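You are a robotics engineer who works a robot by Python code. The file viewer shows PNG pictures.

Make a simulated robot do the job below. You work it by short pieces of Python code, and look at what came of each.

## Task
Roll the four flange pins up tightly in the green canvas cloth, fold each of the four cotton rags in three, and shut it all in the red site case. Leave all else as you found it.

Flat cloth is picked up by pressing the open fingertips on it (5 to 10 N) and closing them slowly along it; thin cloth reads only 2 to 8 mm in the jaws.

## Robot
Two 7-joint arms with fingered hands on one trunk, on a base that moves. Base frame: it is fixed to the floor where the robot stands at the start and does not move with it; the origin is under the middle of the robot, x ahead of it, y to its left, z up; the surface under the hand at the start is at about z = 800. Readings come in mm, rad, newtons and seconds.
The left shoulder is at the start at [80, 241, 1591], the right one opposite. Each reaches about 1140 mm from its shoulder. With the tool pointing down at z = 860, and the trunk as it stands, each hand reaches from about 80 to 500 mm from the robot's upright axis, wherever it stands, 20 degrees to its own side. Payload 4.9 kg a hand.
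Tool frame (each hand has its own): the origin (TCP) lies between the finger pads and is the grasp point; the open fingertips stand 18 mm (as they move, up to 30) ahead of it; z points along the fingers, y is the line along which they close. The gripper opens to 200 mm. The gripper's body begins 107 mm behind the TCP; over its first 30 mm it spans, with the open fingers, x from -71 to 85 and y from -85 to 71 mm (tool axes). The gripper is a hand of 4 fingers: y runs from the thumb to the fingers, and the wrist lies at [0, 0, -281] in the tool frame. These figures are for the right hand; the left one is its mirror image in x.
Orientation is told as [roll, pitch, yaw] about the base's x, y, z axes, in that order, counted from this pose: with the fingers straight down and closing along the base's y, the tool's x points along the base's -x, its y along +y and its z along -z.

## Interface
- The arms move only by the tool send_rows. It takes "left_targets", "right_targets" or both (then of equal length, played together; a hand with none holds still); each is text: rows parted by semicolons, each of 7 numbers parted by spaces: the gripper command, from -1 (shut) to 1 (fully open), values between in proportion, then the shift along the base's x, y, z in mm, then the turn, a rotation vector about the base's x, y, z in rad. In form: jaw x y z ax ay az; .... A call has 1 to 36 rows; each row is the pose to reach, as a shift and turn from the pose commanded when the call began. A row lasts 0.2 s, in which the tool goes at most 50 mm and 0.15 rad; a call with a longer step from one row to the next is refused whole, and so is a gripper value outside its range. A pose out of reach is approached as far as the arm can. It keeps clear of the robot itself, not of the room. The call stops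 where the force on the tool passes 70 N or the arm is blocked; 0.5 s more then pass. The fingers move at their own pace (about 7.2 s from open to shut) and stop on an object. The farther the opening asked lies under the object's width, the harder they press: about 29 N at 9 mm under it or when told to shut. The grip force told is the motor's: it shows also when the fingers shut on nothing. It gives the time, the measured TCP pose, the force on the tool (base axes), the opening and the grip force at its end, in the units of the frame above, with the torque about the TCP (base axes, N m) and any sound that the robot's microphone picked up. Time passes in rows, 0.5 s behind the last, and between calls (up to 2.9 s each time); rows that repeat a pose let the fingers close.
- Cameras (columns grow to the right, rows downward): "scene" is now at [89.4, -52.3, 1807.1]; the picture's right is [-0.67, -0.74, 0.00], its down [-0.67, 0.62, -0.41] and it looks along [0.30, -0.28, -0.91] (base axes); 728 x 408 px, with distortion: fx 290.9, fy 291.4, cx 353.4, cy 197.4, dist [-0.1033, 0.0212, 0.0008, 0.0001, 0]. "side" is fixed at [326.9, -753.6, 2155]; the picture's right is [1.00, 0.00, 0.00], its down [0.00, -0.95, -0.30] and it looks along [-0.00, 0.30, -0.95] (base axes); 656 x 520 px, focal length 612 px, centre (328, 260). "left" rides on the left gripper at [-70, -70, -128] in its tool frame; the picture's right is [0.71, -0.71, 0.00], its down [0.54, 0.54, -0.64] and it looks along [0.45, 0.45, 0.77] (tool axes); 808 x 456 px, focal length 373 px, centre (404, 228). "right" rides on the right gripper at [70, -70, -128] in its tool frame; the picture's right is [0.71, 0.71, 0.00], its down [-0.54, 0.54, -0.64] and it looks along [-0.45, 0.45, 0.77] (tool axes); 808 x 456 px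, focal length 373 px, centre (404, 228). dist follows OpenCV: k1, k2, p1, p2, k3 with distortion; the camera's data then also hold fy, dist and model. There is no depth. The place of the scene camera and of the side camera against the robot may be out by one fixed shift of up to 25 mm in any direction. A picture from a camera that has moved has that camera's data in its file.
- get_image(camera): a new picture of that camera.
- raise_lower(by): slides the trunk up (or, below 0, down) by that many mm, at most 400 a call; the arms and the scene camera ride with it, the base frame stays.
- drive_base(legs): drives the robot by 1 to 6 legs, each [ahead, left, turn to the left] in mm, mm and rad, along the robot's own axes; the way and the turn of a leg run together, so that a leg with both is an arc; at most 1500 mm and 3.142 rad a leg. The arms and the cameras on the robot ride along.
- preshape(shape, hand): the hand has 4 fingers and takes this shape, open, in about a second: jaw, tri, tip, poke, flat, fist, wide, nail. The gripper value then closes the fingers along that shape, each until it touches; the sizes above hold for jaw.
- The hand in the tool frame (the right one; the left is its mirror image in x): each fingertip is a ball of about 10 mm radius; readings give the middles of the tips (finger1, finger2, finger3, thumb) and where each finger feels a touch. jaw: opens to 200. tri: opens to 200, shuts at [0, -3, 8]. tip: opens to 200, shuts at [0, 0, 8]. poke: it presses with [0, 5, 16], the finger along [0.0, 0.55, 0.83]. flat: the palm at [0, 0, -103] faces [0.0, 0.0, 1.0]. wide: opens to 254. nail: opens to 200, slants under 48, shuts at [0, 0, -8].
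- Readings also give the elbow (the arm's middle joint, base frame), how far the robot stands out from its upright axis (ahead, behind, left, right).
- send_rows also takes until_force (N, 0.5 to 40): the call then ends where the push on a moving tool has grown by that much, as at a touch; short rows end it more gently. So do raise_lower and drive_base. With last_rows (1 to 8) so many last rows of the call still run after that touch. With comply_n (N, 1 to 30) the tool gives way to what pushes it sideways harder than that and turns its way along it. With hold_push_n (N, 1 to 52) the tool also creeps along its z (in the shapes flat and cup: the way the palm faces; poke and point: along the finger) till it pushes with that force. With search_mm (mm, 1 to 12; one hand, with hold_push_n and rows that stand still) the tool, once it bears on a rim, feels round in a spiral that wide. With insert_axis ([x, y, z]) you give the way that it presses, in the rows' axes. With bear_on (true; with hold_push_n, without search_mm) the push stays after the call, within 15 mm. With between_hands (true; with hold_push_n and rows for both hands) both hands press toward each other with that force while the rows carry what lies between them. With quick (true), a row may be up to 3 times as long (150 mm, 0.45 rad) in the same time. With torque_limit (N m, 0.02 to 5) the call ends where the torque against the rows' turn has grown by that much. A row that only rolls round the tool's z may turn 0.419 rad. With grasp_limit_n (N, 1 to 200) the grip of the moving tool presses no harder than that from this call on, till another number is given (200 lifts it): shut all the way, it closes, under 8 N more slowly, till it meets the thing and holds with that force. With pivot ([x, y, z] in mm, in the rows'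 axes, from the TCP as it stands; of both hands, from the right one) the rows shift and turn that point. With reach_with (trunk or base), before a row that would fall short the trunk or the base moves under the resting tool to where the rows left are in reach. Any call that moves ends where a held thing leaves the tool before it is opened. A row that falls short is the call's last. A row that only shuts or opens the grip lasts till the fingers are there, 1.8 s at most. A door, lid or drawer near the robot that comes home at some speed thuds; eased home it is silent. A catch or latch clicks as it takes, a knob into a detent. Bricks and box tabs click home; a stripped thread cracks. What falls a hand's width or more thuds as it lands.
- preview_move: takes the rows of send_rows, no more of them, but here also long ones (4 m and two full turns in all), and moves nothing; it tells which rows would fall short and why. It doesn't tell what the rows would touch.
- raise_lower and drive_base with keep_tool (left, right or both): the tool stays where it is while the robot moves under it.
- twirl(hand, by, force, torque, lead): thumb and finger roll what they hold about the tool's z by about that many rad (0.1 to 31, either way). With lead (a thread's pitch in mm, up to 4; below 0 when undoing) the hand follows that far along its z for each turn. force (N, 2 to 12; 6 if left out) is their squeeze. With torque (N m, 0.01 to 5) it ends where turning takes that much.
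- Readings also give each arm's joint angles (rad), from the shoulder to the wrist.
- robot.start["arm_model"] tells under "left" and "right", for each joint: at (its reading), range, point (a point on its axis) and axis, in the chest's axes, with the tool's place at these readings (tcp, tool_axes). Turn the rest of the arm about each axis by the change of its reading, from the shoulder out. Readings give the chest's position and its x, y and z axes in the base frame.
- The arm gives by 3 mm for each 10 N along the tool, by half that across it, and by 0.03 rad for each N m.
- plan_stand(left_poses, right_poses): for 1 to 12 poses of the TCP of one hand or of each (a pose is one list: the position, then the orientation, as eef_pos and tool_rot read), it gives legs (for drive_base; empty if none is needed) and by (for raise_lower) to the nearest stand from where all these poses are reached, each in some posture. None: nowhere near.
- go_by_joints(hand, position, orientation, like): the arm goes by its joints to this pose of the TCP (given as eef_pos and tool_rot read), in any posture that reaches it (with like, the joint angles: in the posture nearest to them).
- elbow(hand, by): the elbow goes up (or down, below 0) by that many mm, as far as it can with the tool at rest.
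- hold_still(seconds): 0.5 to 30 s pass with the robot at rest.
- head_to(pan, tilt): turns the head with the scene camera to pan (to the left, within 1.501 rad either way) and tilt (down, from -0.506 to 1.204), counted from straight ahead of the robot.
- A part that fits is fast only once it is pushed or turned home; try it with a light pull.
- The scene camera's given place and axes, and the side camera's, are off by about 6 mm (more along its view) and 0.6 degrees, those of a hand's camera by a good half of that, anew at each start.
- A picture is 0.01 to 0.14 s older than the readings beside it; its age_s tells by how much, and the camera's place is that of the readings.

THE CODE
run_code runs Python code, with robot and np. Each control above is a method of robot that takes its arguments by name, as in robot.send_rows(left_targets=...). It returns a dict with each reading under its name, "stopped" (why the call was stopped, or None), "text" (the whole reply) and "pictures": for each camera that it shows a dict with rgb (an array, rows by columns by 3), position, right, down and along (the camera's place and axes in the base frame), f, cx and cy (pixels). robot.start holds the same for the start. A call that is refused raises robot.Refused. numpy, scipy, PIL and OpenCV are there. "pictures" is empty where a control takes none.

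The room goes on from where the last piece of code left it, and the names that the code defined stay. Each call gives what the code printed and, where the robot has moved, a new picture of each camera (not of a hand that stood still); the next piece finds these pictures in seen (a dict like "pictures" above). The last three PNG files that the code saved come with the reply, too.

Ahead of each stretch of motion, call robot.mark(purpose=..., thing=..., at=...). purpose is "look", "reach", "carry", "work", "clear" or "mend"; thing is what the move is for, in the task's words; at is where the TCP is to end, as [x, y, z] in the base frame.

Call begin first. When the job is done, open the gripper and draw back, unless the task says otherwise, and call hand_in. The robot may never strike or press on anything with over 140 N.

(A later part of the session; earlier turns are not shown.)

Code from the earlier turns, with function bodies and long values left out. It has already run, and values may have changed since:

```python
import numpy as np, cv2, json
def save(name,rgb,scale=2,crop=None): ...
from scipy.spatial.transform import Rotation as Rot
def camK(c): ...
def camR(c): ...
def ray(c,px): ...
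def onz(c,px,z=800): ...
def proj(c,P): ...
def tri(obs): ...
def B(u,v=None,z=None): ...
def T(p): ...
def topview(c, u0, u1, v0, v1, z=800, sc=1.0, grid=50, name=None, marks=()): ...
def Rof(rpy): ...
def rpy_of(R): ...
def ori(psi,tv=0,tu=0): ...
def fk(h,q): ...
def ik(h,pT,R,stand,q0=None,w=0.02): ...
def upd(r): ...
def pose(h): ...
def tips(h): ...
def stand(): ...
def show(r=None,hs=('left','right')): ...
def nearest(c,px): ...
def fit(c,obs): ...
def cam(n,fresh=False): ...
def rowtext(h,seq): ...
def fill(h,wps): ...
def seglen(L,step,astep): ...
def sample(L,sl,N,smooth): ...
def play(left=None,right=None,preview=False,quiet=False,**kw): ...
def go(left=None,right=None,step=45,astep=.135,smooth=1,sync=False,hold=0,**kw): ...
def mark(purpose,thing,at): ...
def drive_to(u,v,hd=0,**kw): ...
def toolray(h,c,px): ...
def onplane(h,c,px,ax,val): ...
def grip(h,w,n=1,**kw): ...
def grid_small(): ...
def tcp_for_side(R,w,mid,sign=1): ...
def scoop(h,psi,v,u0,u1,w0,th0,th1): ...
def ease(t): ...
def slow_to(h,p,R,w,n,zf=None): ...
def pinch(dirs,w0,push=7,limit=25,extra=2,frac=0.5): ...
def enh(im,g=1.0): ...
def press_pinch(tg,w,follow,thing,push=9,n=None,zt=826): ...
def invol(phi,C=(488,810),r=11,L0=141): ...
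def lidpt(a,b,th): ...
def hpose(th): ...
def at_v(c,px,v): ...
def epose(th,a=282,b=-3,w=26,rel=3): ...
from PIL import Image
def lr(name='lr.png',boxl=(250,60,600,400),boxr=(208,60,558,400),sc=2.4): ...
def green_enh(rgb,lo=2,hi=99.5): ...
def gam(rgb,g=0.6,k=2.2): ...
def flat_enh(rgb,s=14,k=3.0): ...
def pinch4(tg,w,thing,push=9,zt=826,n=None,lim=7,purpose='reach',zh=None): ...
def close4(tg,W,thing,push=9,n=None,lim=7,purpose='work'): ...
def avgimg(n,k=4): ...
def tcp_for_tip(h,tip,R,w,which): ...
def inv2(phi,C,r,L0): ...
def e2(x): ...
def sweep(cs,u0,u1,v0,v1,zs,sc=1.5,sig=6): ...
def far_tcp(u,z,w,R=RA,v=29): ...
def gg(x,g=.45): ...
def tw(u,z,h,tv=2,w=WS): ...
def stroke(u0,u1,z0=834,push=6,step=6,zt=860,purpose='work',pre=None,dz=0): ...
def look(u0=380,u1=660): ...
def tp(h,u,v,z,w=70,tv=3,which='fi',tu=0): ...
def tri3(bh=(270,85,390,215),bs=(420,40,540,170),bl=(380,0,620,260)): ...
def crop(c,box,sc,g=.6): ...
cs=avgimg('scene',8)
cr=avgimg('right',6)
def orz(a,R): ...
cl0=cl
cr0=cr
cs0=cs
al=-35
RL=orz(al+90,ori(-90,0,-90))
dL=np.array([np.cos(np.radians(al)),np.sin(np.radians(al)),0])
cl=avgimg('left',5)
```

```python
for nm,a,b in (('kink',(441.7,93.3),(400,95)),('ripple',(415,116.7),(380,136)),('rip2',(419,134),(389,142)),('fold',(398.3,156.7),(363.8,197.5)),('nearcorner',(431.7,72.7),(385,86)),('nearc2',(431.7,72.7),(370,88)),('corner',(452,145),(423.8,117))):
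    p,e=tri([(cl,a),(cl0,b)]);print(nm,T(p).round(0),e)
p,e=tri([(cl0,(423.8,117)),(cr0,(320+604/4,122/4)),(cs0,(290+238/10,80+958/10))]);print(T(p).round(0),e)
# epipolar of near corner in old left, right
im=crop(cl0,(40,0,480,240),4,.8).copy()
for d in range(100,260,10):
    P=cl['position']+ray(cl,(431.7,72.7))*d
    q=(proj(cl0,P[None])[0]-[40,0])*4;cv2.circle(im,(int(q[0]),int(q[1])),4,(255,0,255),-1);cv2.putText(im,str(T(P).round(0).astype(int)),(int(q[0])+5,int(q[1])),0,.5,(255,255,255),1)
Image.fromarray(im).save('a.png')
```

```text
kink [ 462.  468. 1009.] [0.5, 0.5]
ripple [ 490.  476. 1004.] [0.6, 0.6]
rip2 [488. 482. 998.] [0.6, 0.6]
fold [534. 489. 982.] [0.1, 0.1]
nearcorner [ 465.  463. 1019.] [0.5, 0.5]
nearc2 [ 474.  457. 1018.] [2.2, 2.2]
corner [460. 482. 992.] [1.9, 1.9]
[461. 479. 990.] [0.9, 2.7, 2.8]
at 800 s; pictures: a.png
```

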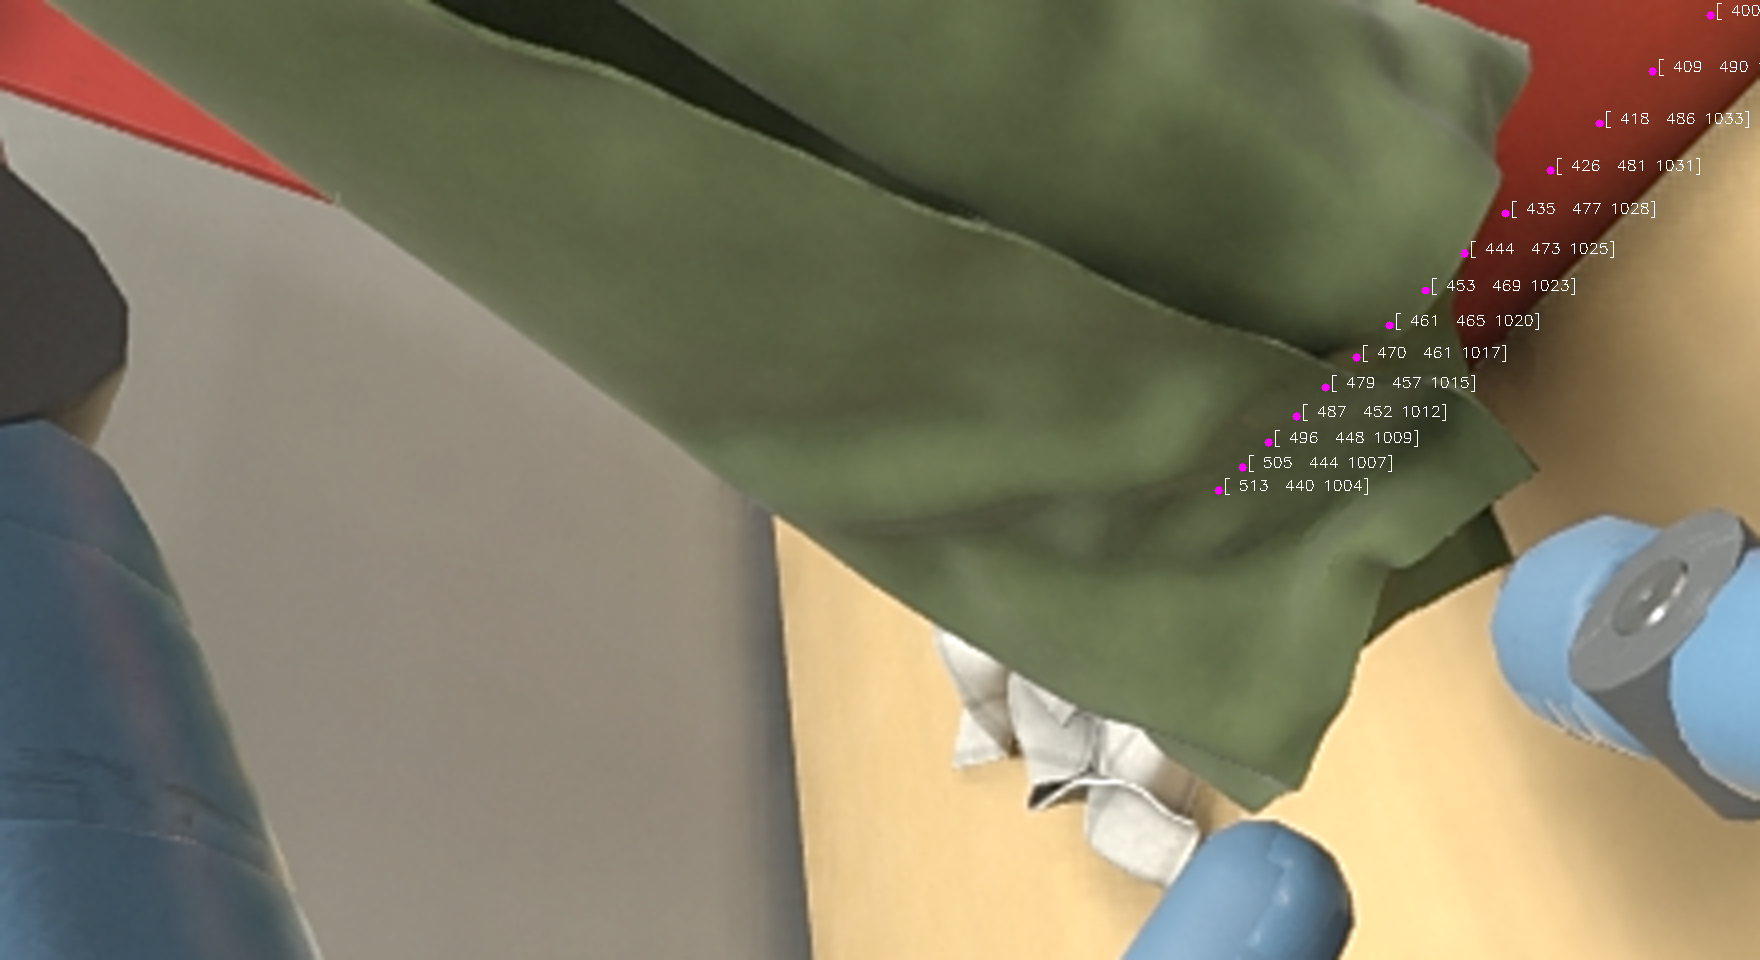

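```python
mark('reach','green canvas cloth',(487,503,1008))
go(left=[((460,506,976),RL,36),((485,489,976),RL,36),((485,489,1002),RL,36),((485,497,1005),RL,36)],step=14)
cl=avgimg('left',5);Image.fromarray(crop(cl,(200,0,620,300),3.5,.8)).save('a.png')
```

```text
> left joints allow a turn about the tool's z of: [0.698, -3.142]
left T [ 485.   496.2 1005.2] psi,tv,tu [-90.1 -55.3 -90.3] F [-3.  -2.8  2.5] w 36.1 g 0.1 q [1.36, -0.72, -0.52, 2.13, 1.25, -1.53, -0.09]
t 802.8 stand [ -49.8  367.9   -0.5 1441.3]
at 803 s; pictures: scene, left, side, a.png
```

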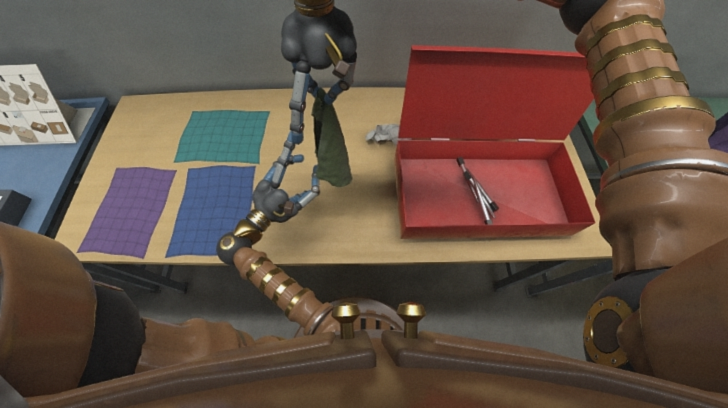

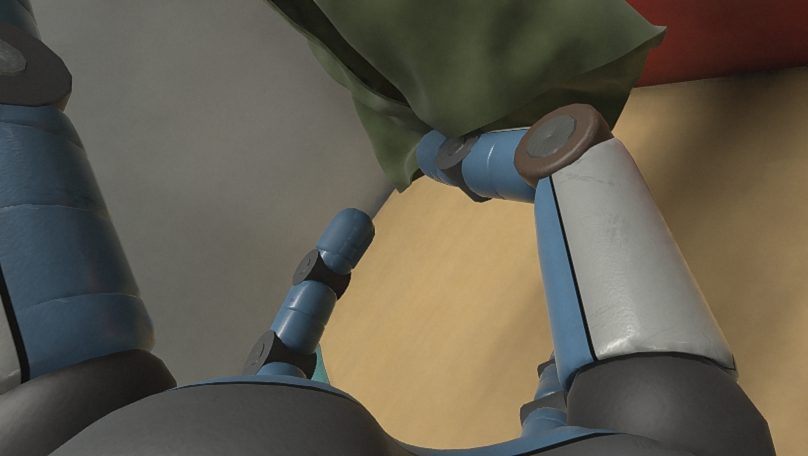

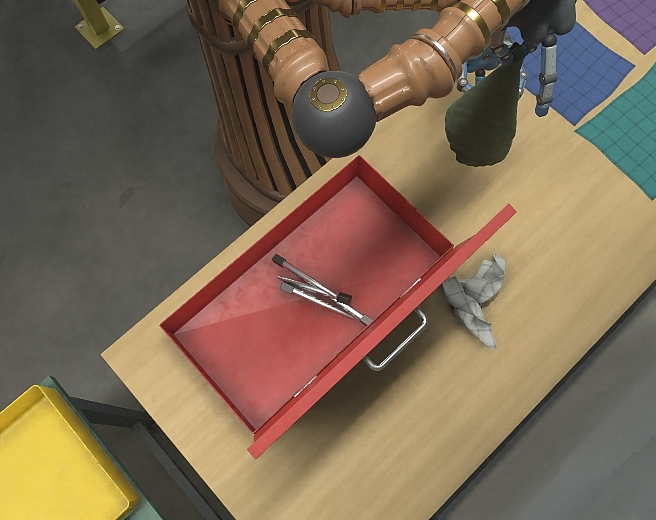

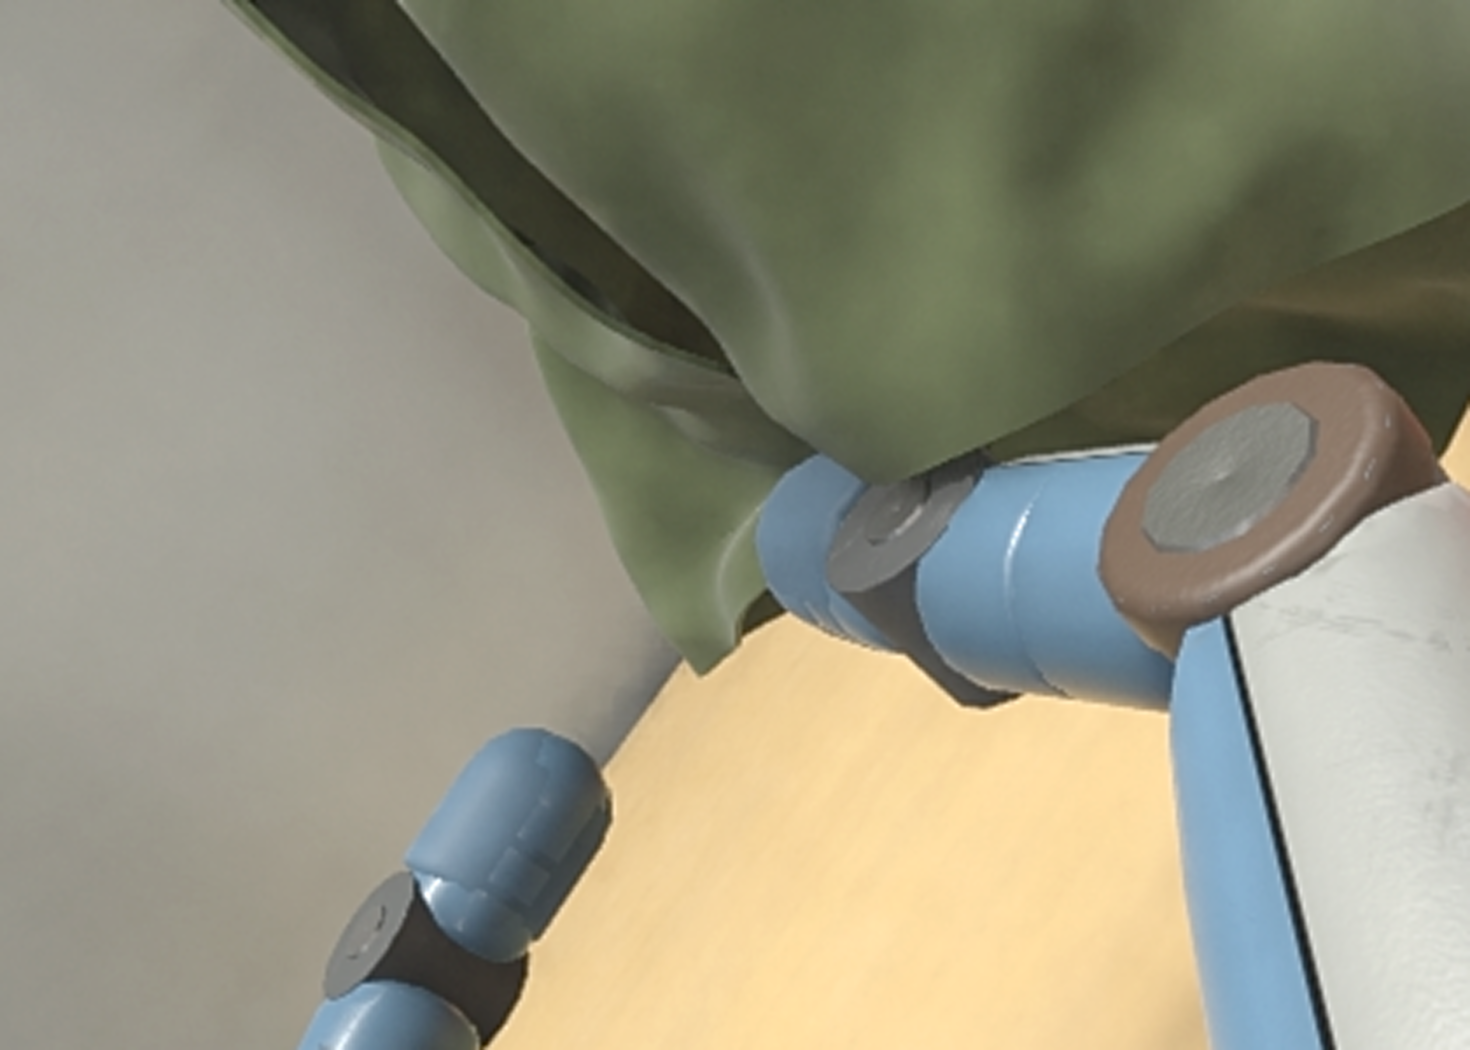

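```python
cs=avgimg('scene',8);cr=avgimg('right',6);cl=avgimg('left',5)
Image.fromarray(crop(cs,(280,120,370,210),12,.45)).save('b.png')
Image.fromarray(crop(cr,(380,0,580,150),7,.6)).save('c.png')
for p in [(461,481,991),(534,489,982),(490,476,1004),(462,468,1009),tips('left')[3],tips('left')[1]]:
    print(p,[((proj(c,B(np.array([p],float)))[0]-o)*s).round(0).tolist() for c,o,s in ((cl,(200,0),3.5),(cs,(280,120),12),(cr,(380,0),7))])
```

```text
(461, 481, 991) [[956.0, 753.0], [381.0, 661.0], [645.0, 209.0]]
(534, 489, 982) [[713.0, 741.0], [372.0, 417.0], [454.0, 709.0]]
(490, 476, 1004) [[788.0, 624.0], [404.0, 520.0], [522.0, 438.0]]
(462, 468, 1009) [[917.0, 562.0], [429.0, 614.0], [570.0, 209.0]]
[ 476.5  469.9 1005.9] [[858.0, 585.0], [426.0, 566.0], [529.0, 323.0]]
[ 507.4  514.8 1004.8] [[565.0, 832.0], [239.0, 456.0], [713.0, 666.0]]
at 803 s; pictures: b.png, c.png
```

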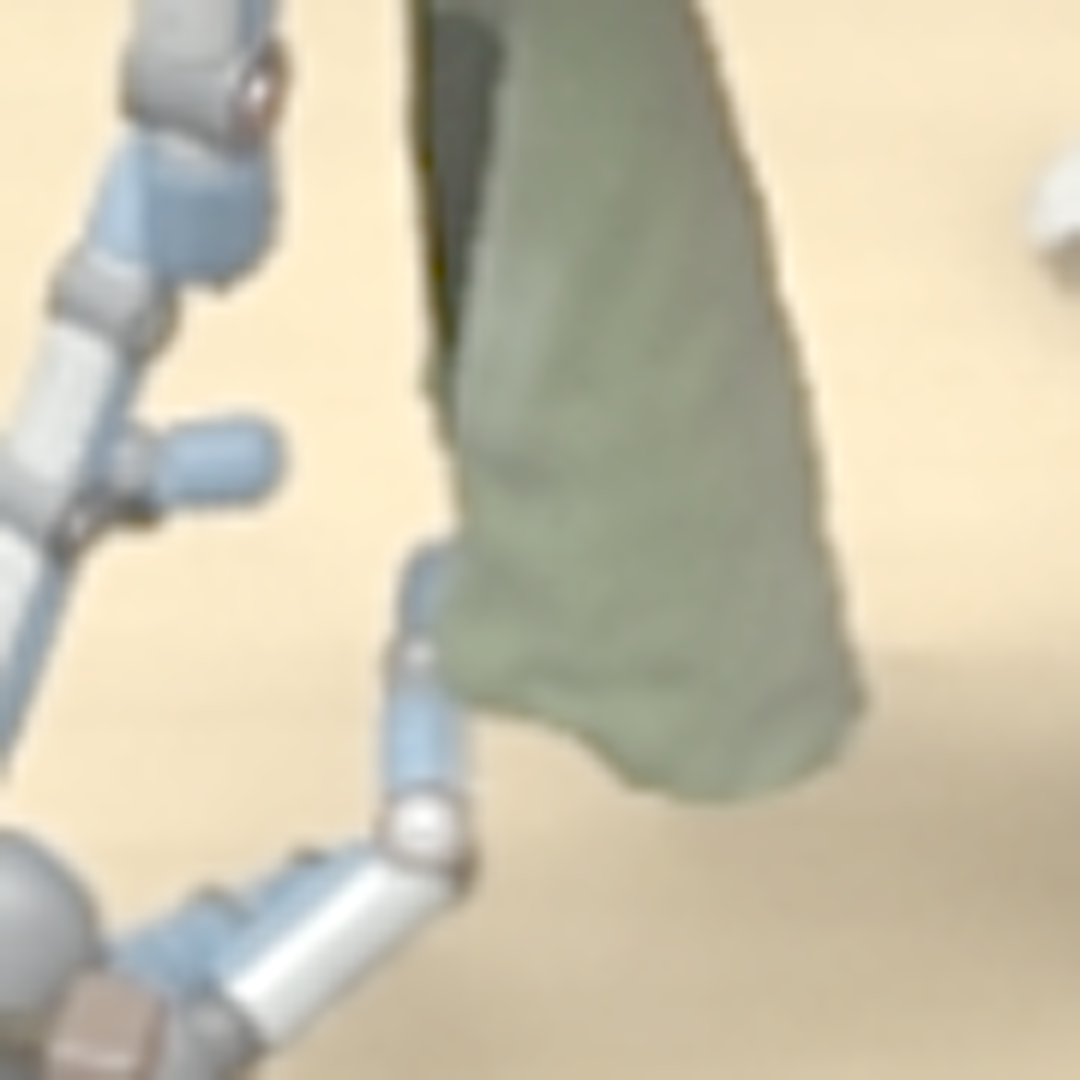

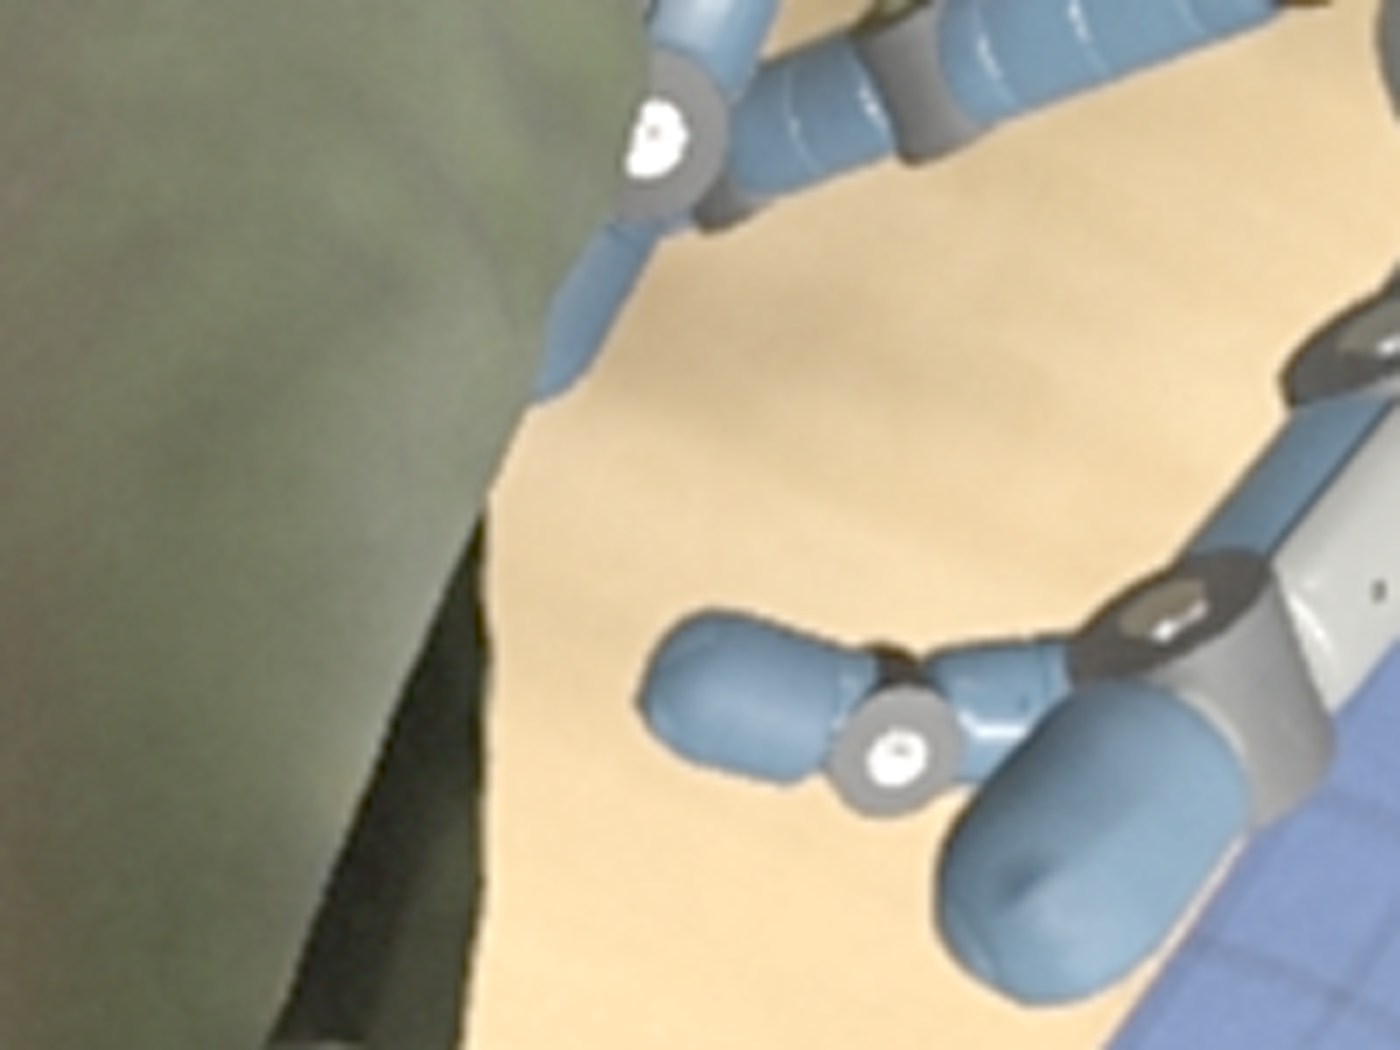

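```python
mark('mend','green canvas cloth',(483,492,965))
go(left=[((483,497,968),RL,36),((483,492,965),RL,36)],step=14,hold=2)
cl=avgimg('left',5);cr=avgimg('right',6);cs=avgimg('scene',8)
Image.fromarray(crop(cl,(200,0,620,300),3.5,.8)).save('a.png')
Image.fromarray(crop(cs,(280,120,370,210),10,.45)).save('b.png')
Image.fromarray(crop(cr,(380,0,580,150),6,.6)).save('c.png')
for p in [(461,481,991),(534,489,982),(490,476,1004),(462,468,1009),tips('left')[3],tips('left')[1]]:
    print(p,[((proj(c,B(np.array([p],float)))[0]-o)*s).round(0).tolist() for c,o,s in ((cl,(200,0),3.5),(cs,(280,120),10),(cr,(380,0),6))])
```

```text
> left_mean force: [-4.04, -0.37, 2.02]
  > right_mean force: [0.34, 0.23, -1.45]
  > left joints allow a turn about the tool's z of: [0.873, -3.316]
left T [483.1 492.4 965. ] psi,tv,tu [-90.3 -54.7 -90. ] F [-2.6 -2.9  2.4] w 36.1 g 0.1 q [1.36, -0.7, -0.5, 2.03, 1.26, -1.53, -0.18]
t 804.9 stand [ -49.8  367.9   -0.5 1441.3]
(461, 481, 991) [[674.0, 558.0], [317.0, 551.0], [553.0, 179.0]]
(534, 489, 982) [[505.0, 615.0], [310.0, 347.0], [389.0, 607.0]]
(490, 476, 1004) [[523.0, 443.0], [337.0, 434.0], [448.0, 375.0]]
(462, 468, 1009) [[612.0, 333.0], [358.0, 512.0], [488.0, 179.0]]
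[474.4 466.3 965.5] [[856.0, 587.0], [384.0, 557.0], [413.0, 189.0]]
[505.7 510.9 964.8] [[564.0, 833.0], [235.0, 464.0], [560.0, 470.0]]
at 810 s; pictures: scene, left, side, a.png, b.png, c.png
```

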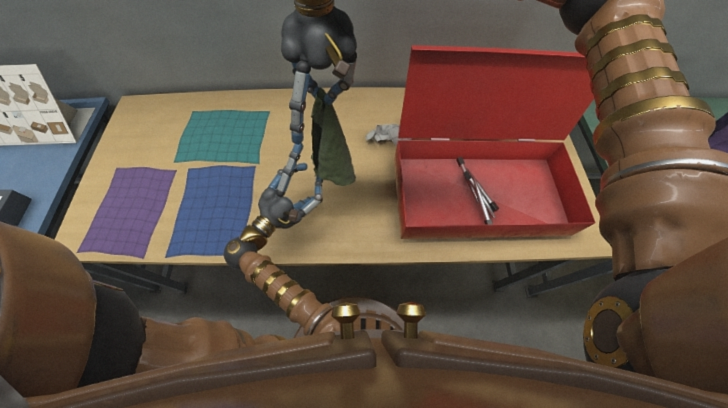

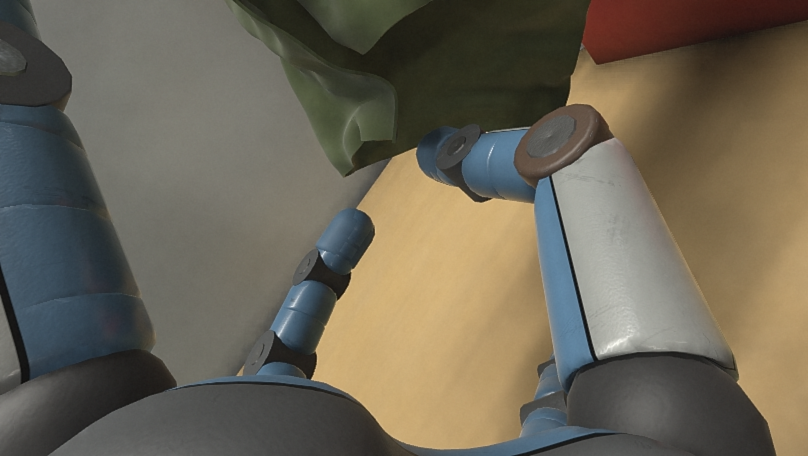

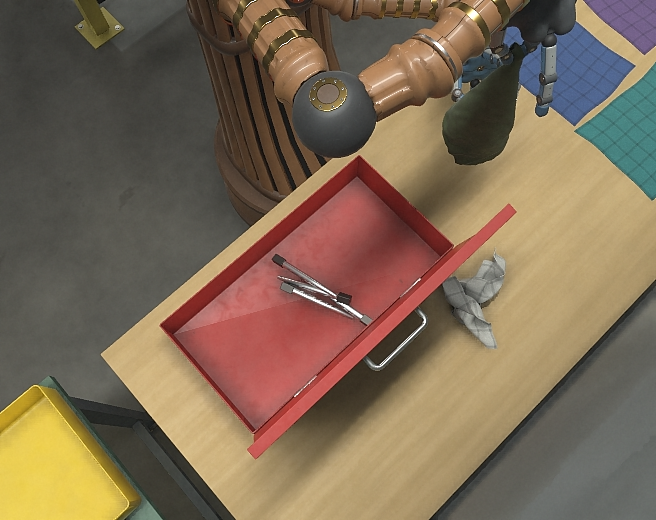

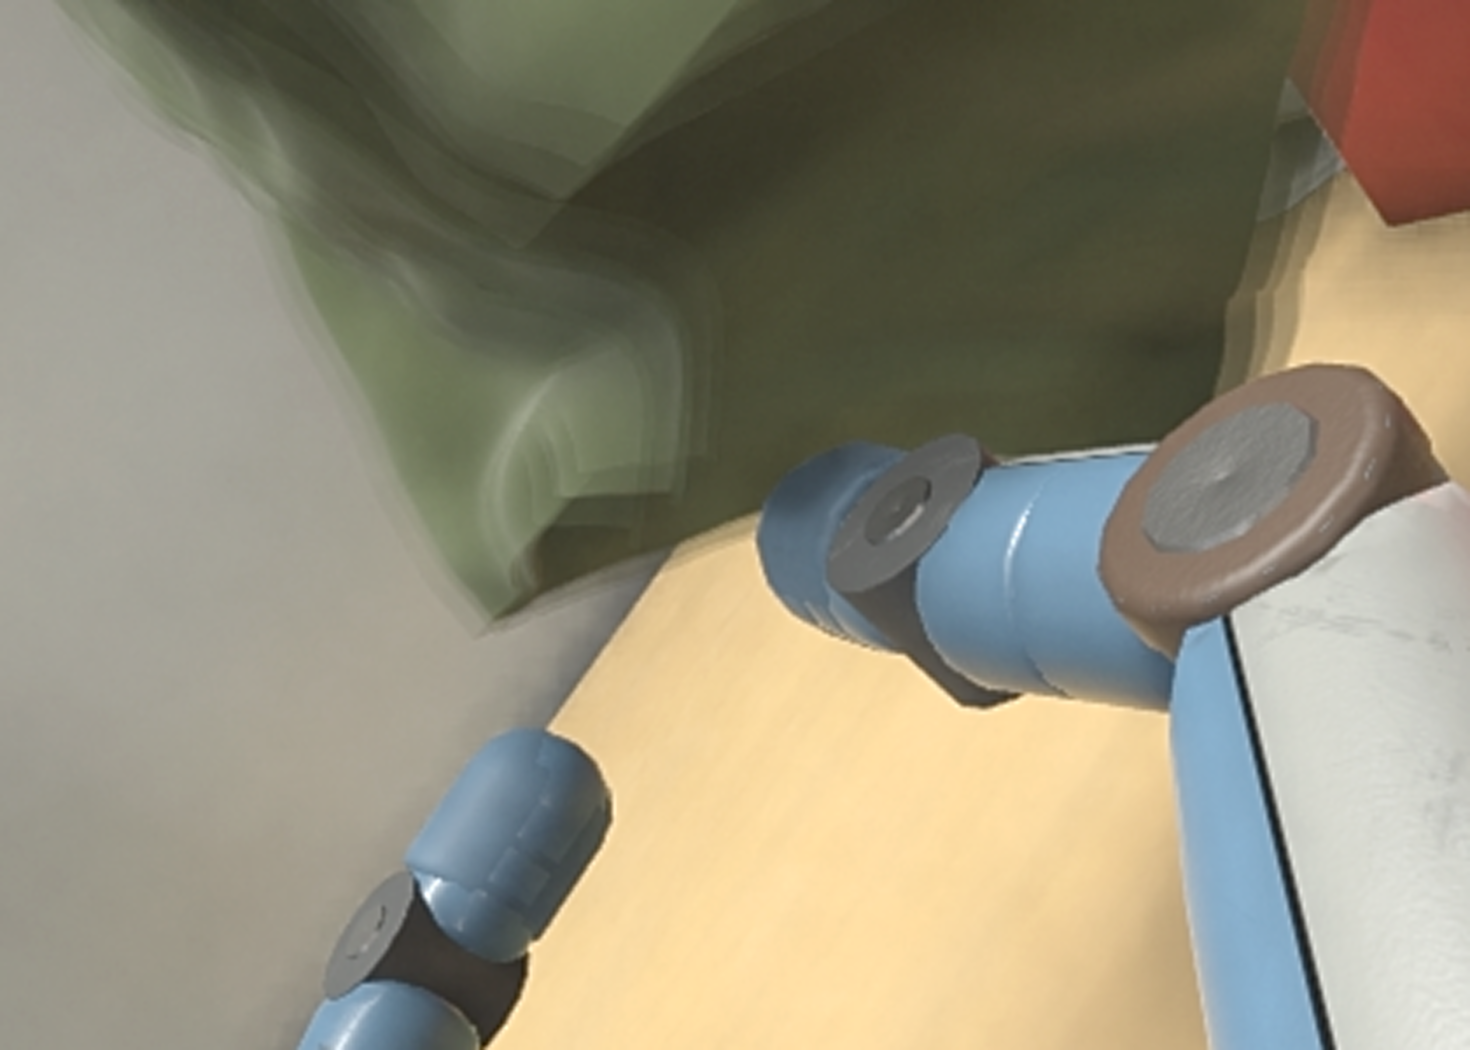

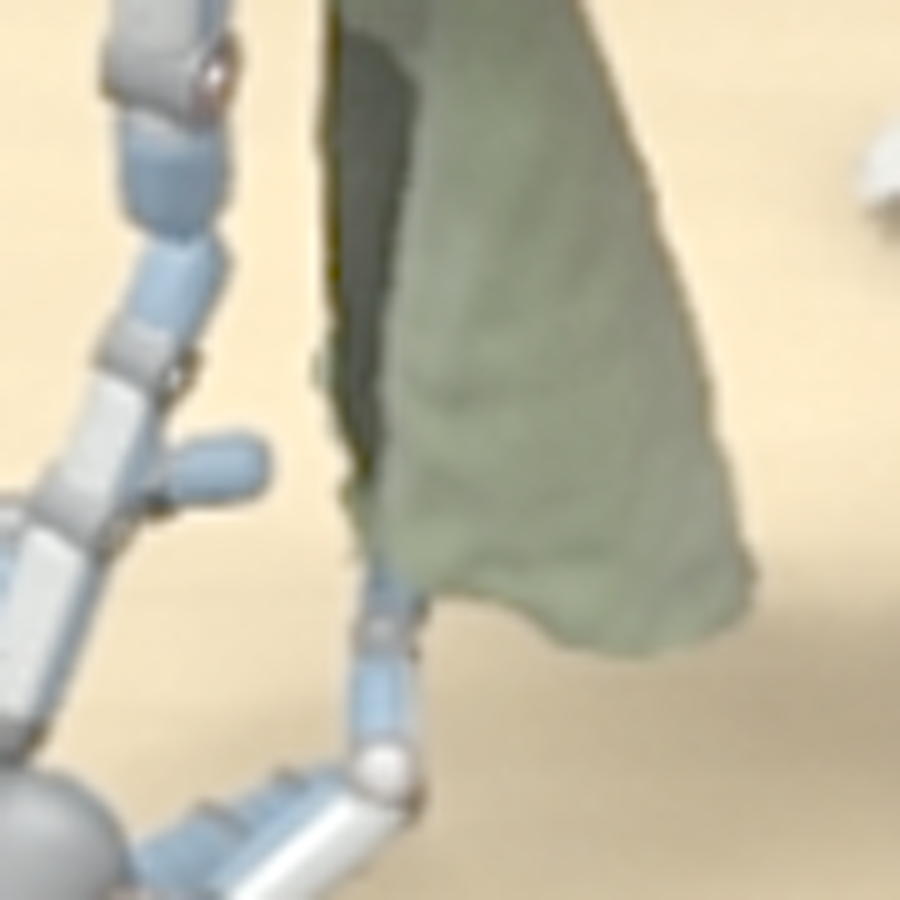

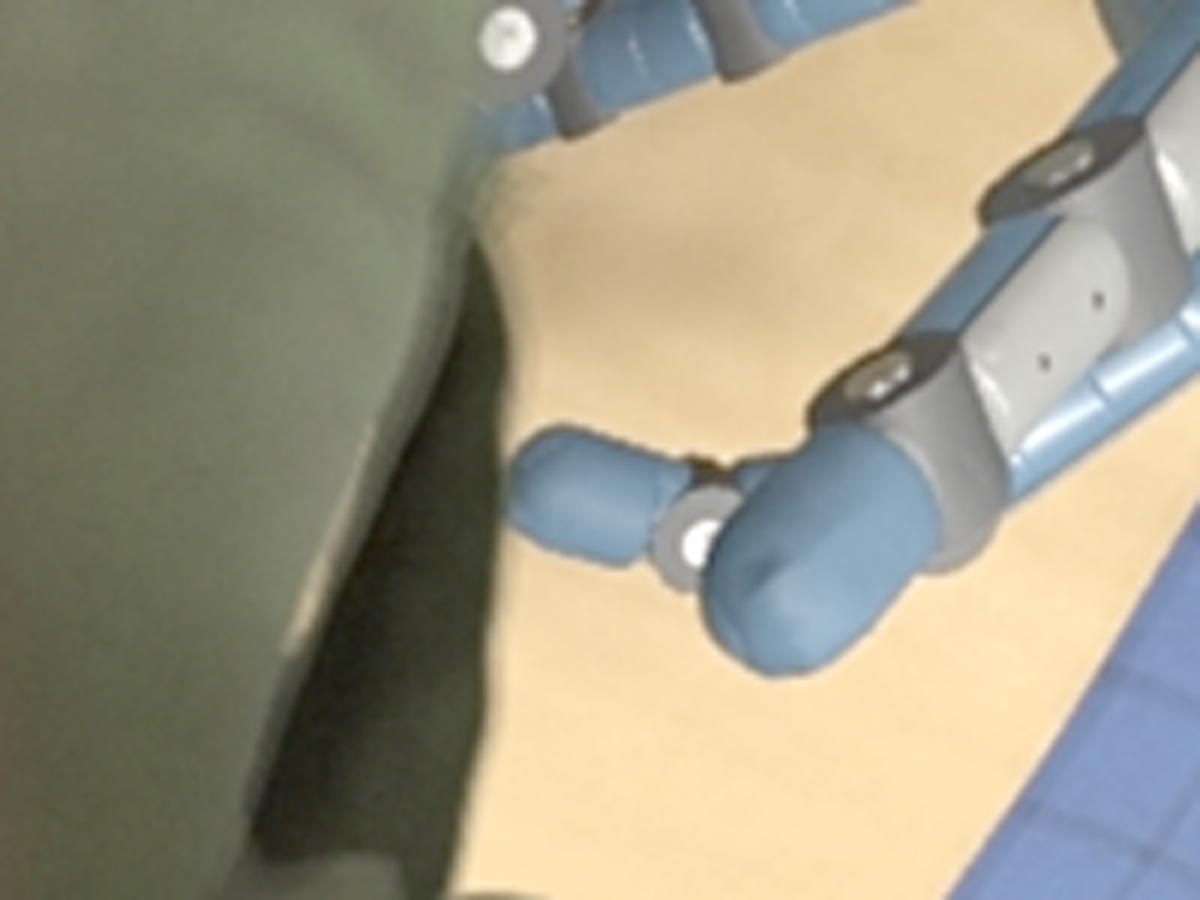

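```python
cl=cam('left',True);cr=cam('right',True);cs=avgimg('scene',3)
Image.fromarray(crop(cl,(200,0,620,300),3.5,.7)).save('a.png')
Image.fromarray(crop(cr,(380,0,580,150),6,.6)).save('c.png')
Image.fromarray(crop(cs,(280,120,370,210),10,.45)).save('b.png')
```

```text
at 810 s; pictures: a.png, c.png, b.png
```

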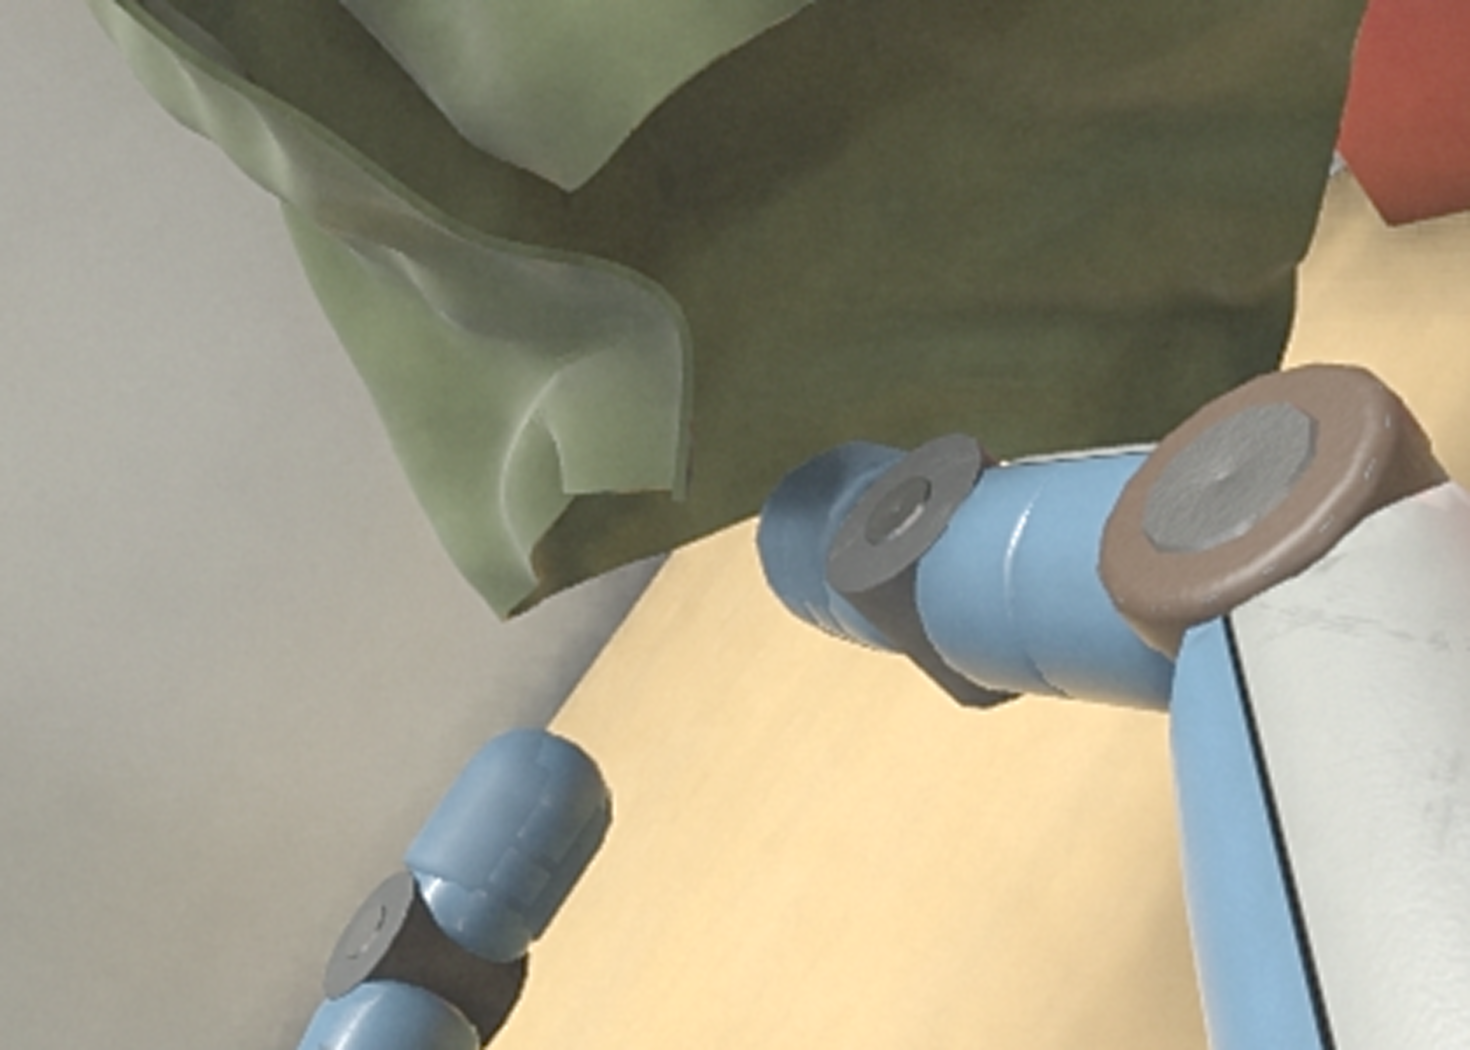

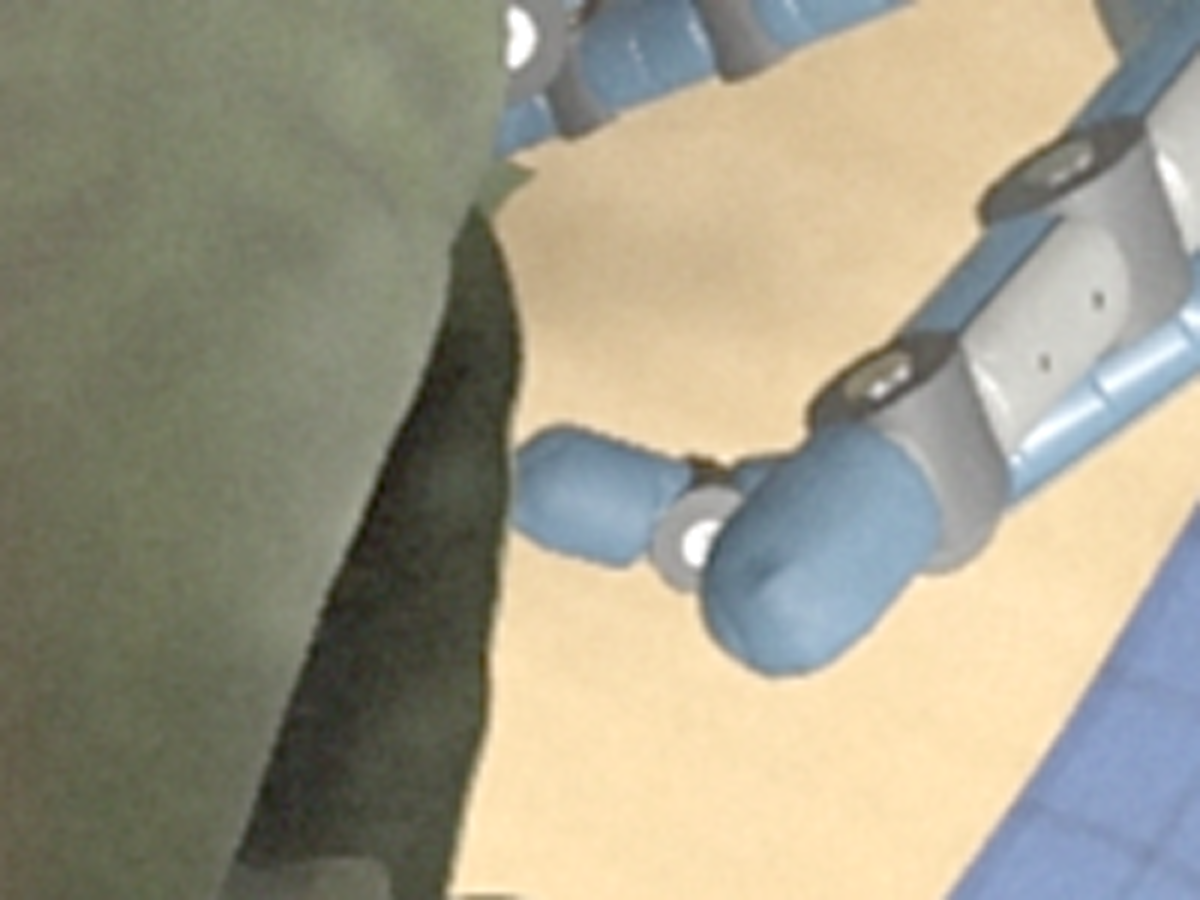

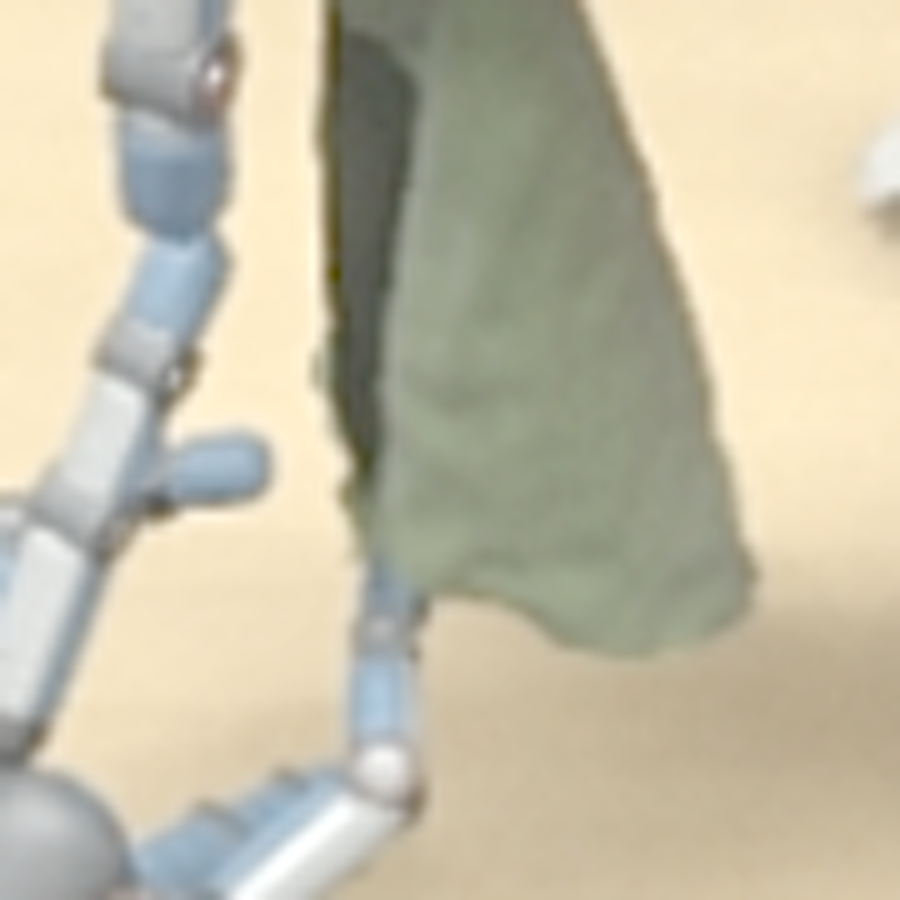

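```python
p,e=tri([(cl,(200+685/3.5,500/3.5)),(cr,(380+535/6,172/6))]);print(T(p).round(0),e)
mark('reach','green canvas cloth',(490,500,1004))
go(left=[((488,470,966),RL,46),((488,470,1000),RL,46),((488,500,1004),RL,46)],step=13,smooth=0)
cl=cam('left',True);Image.fromarray(crop(cl,(200,0,620,300),3.5,.7)).save('a.png');print(tips('left'))
```

```text
[460. 477. 994.] [0.7, 0.7]
  > left joints allow a turn about the tool's z of: [0.873, -3.142]
left T [ 488.3  500.1 1004.3] psi,tv,tu [-89.9 -55.2 -90.1] F [-3.  -2.1  2.2] w 45.8 g 0.1 q [1.37, -0.71, -0.52, 2.12, 1.25, -1.54, -0.08]
t 812.0 stand [ -49.8  367.9   -0.5 1441.2]
[[ 477.1  508.4 1150.8]
 [ 513.6  521.7 1004.5]
 [ 479.   505.9  861.6]
 [ 476.6  469.3 1005. ]]
at 813 s; pictures: scene, left, side, a.png
```

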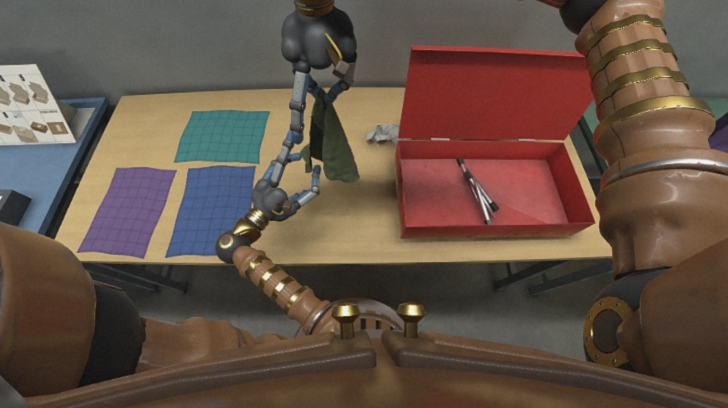

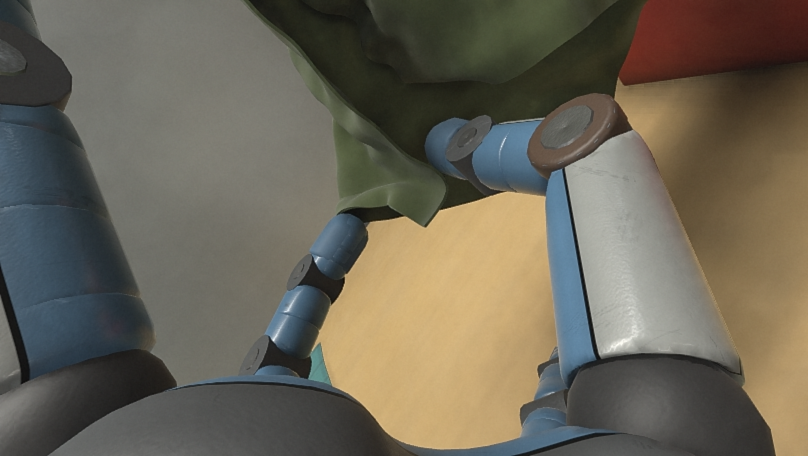

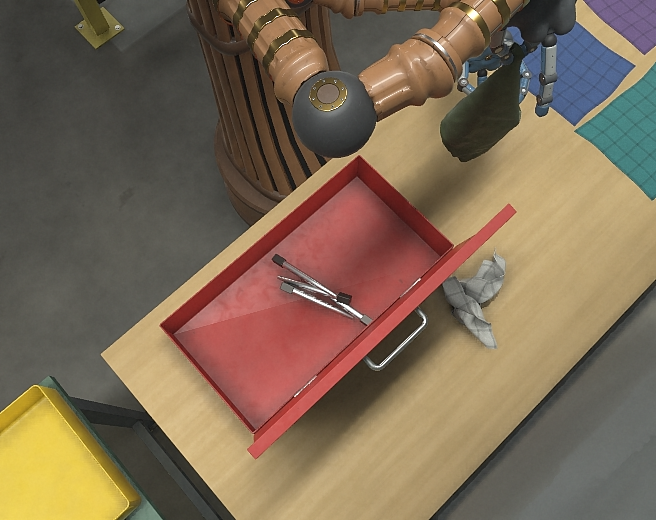

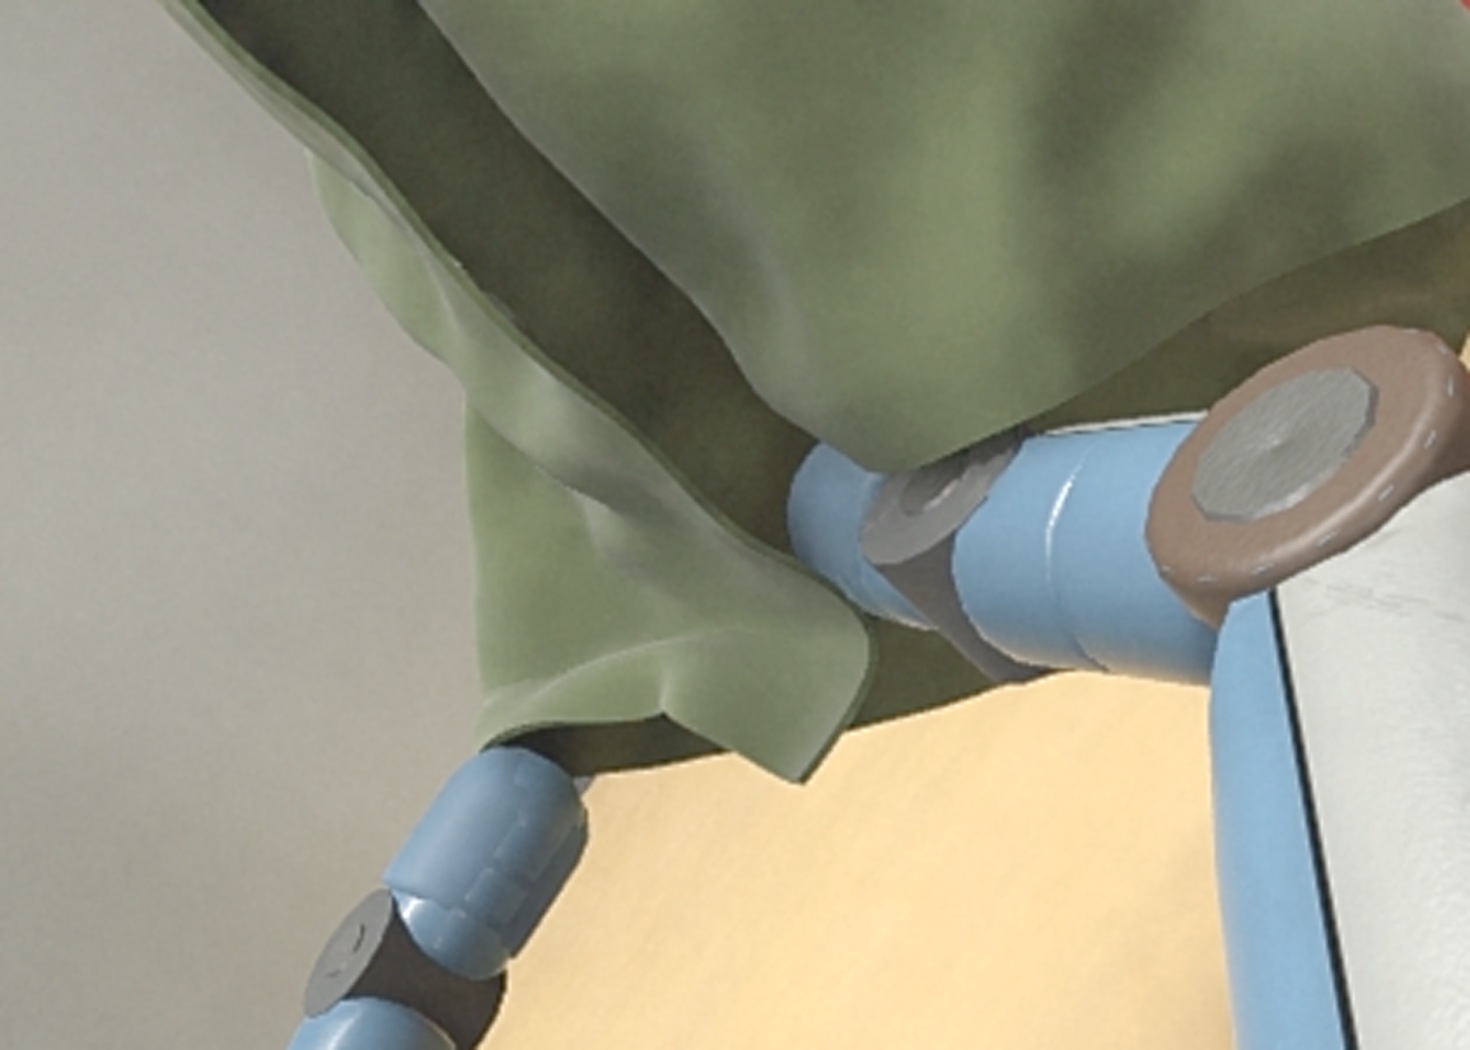

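```python
cl=cam('left',True);cr=cam('right',True)
Image.fromarray(crop(cl,(200,0,620,300),3.5,.7)).save('a.png')
Image.fromarray(crop(cr,(380,0,580,150),6,.6)).save('c.png')
```

```text
at 817 s; pictures: a.png, c.png
```

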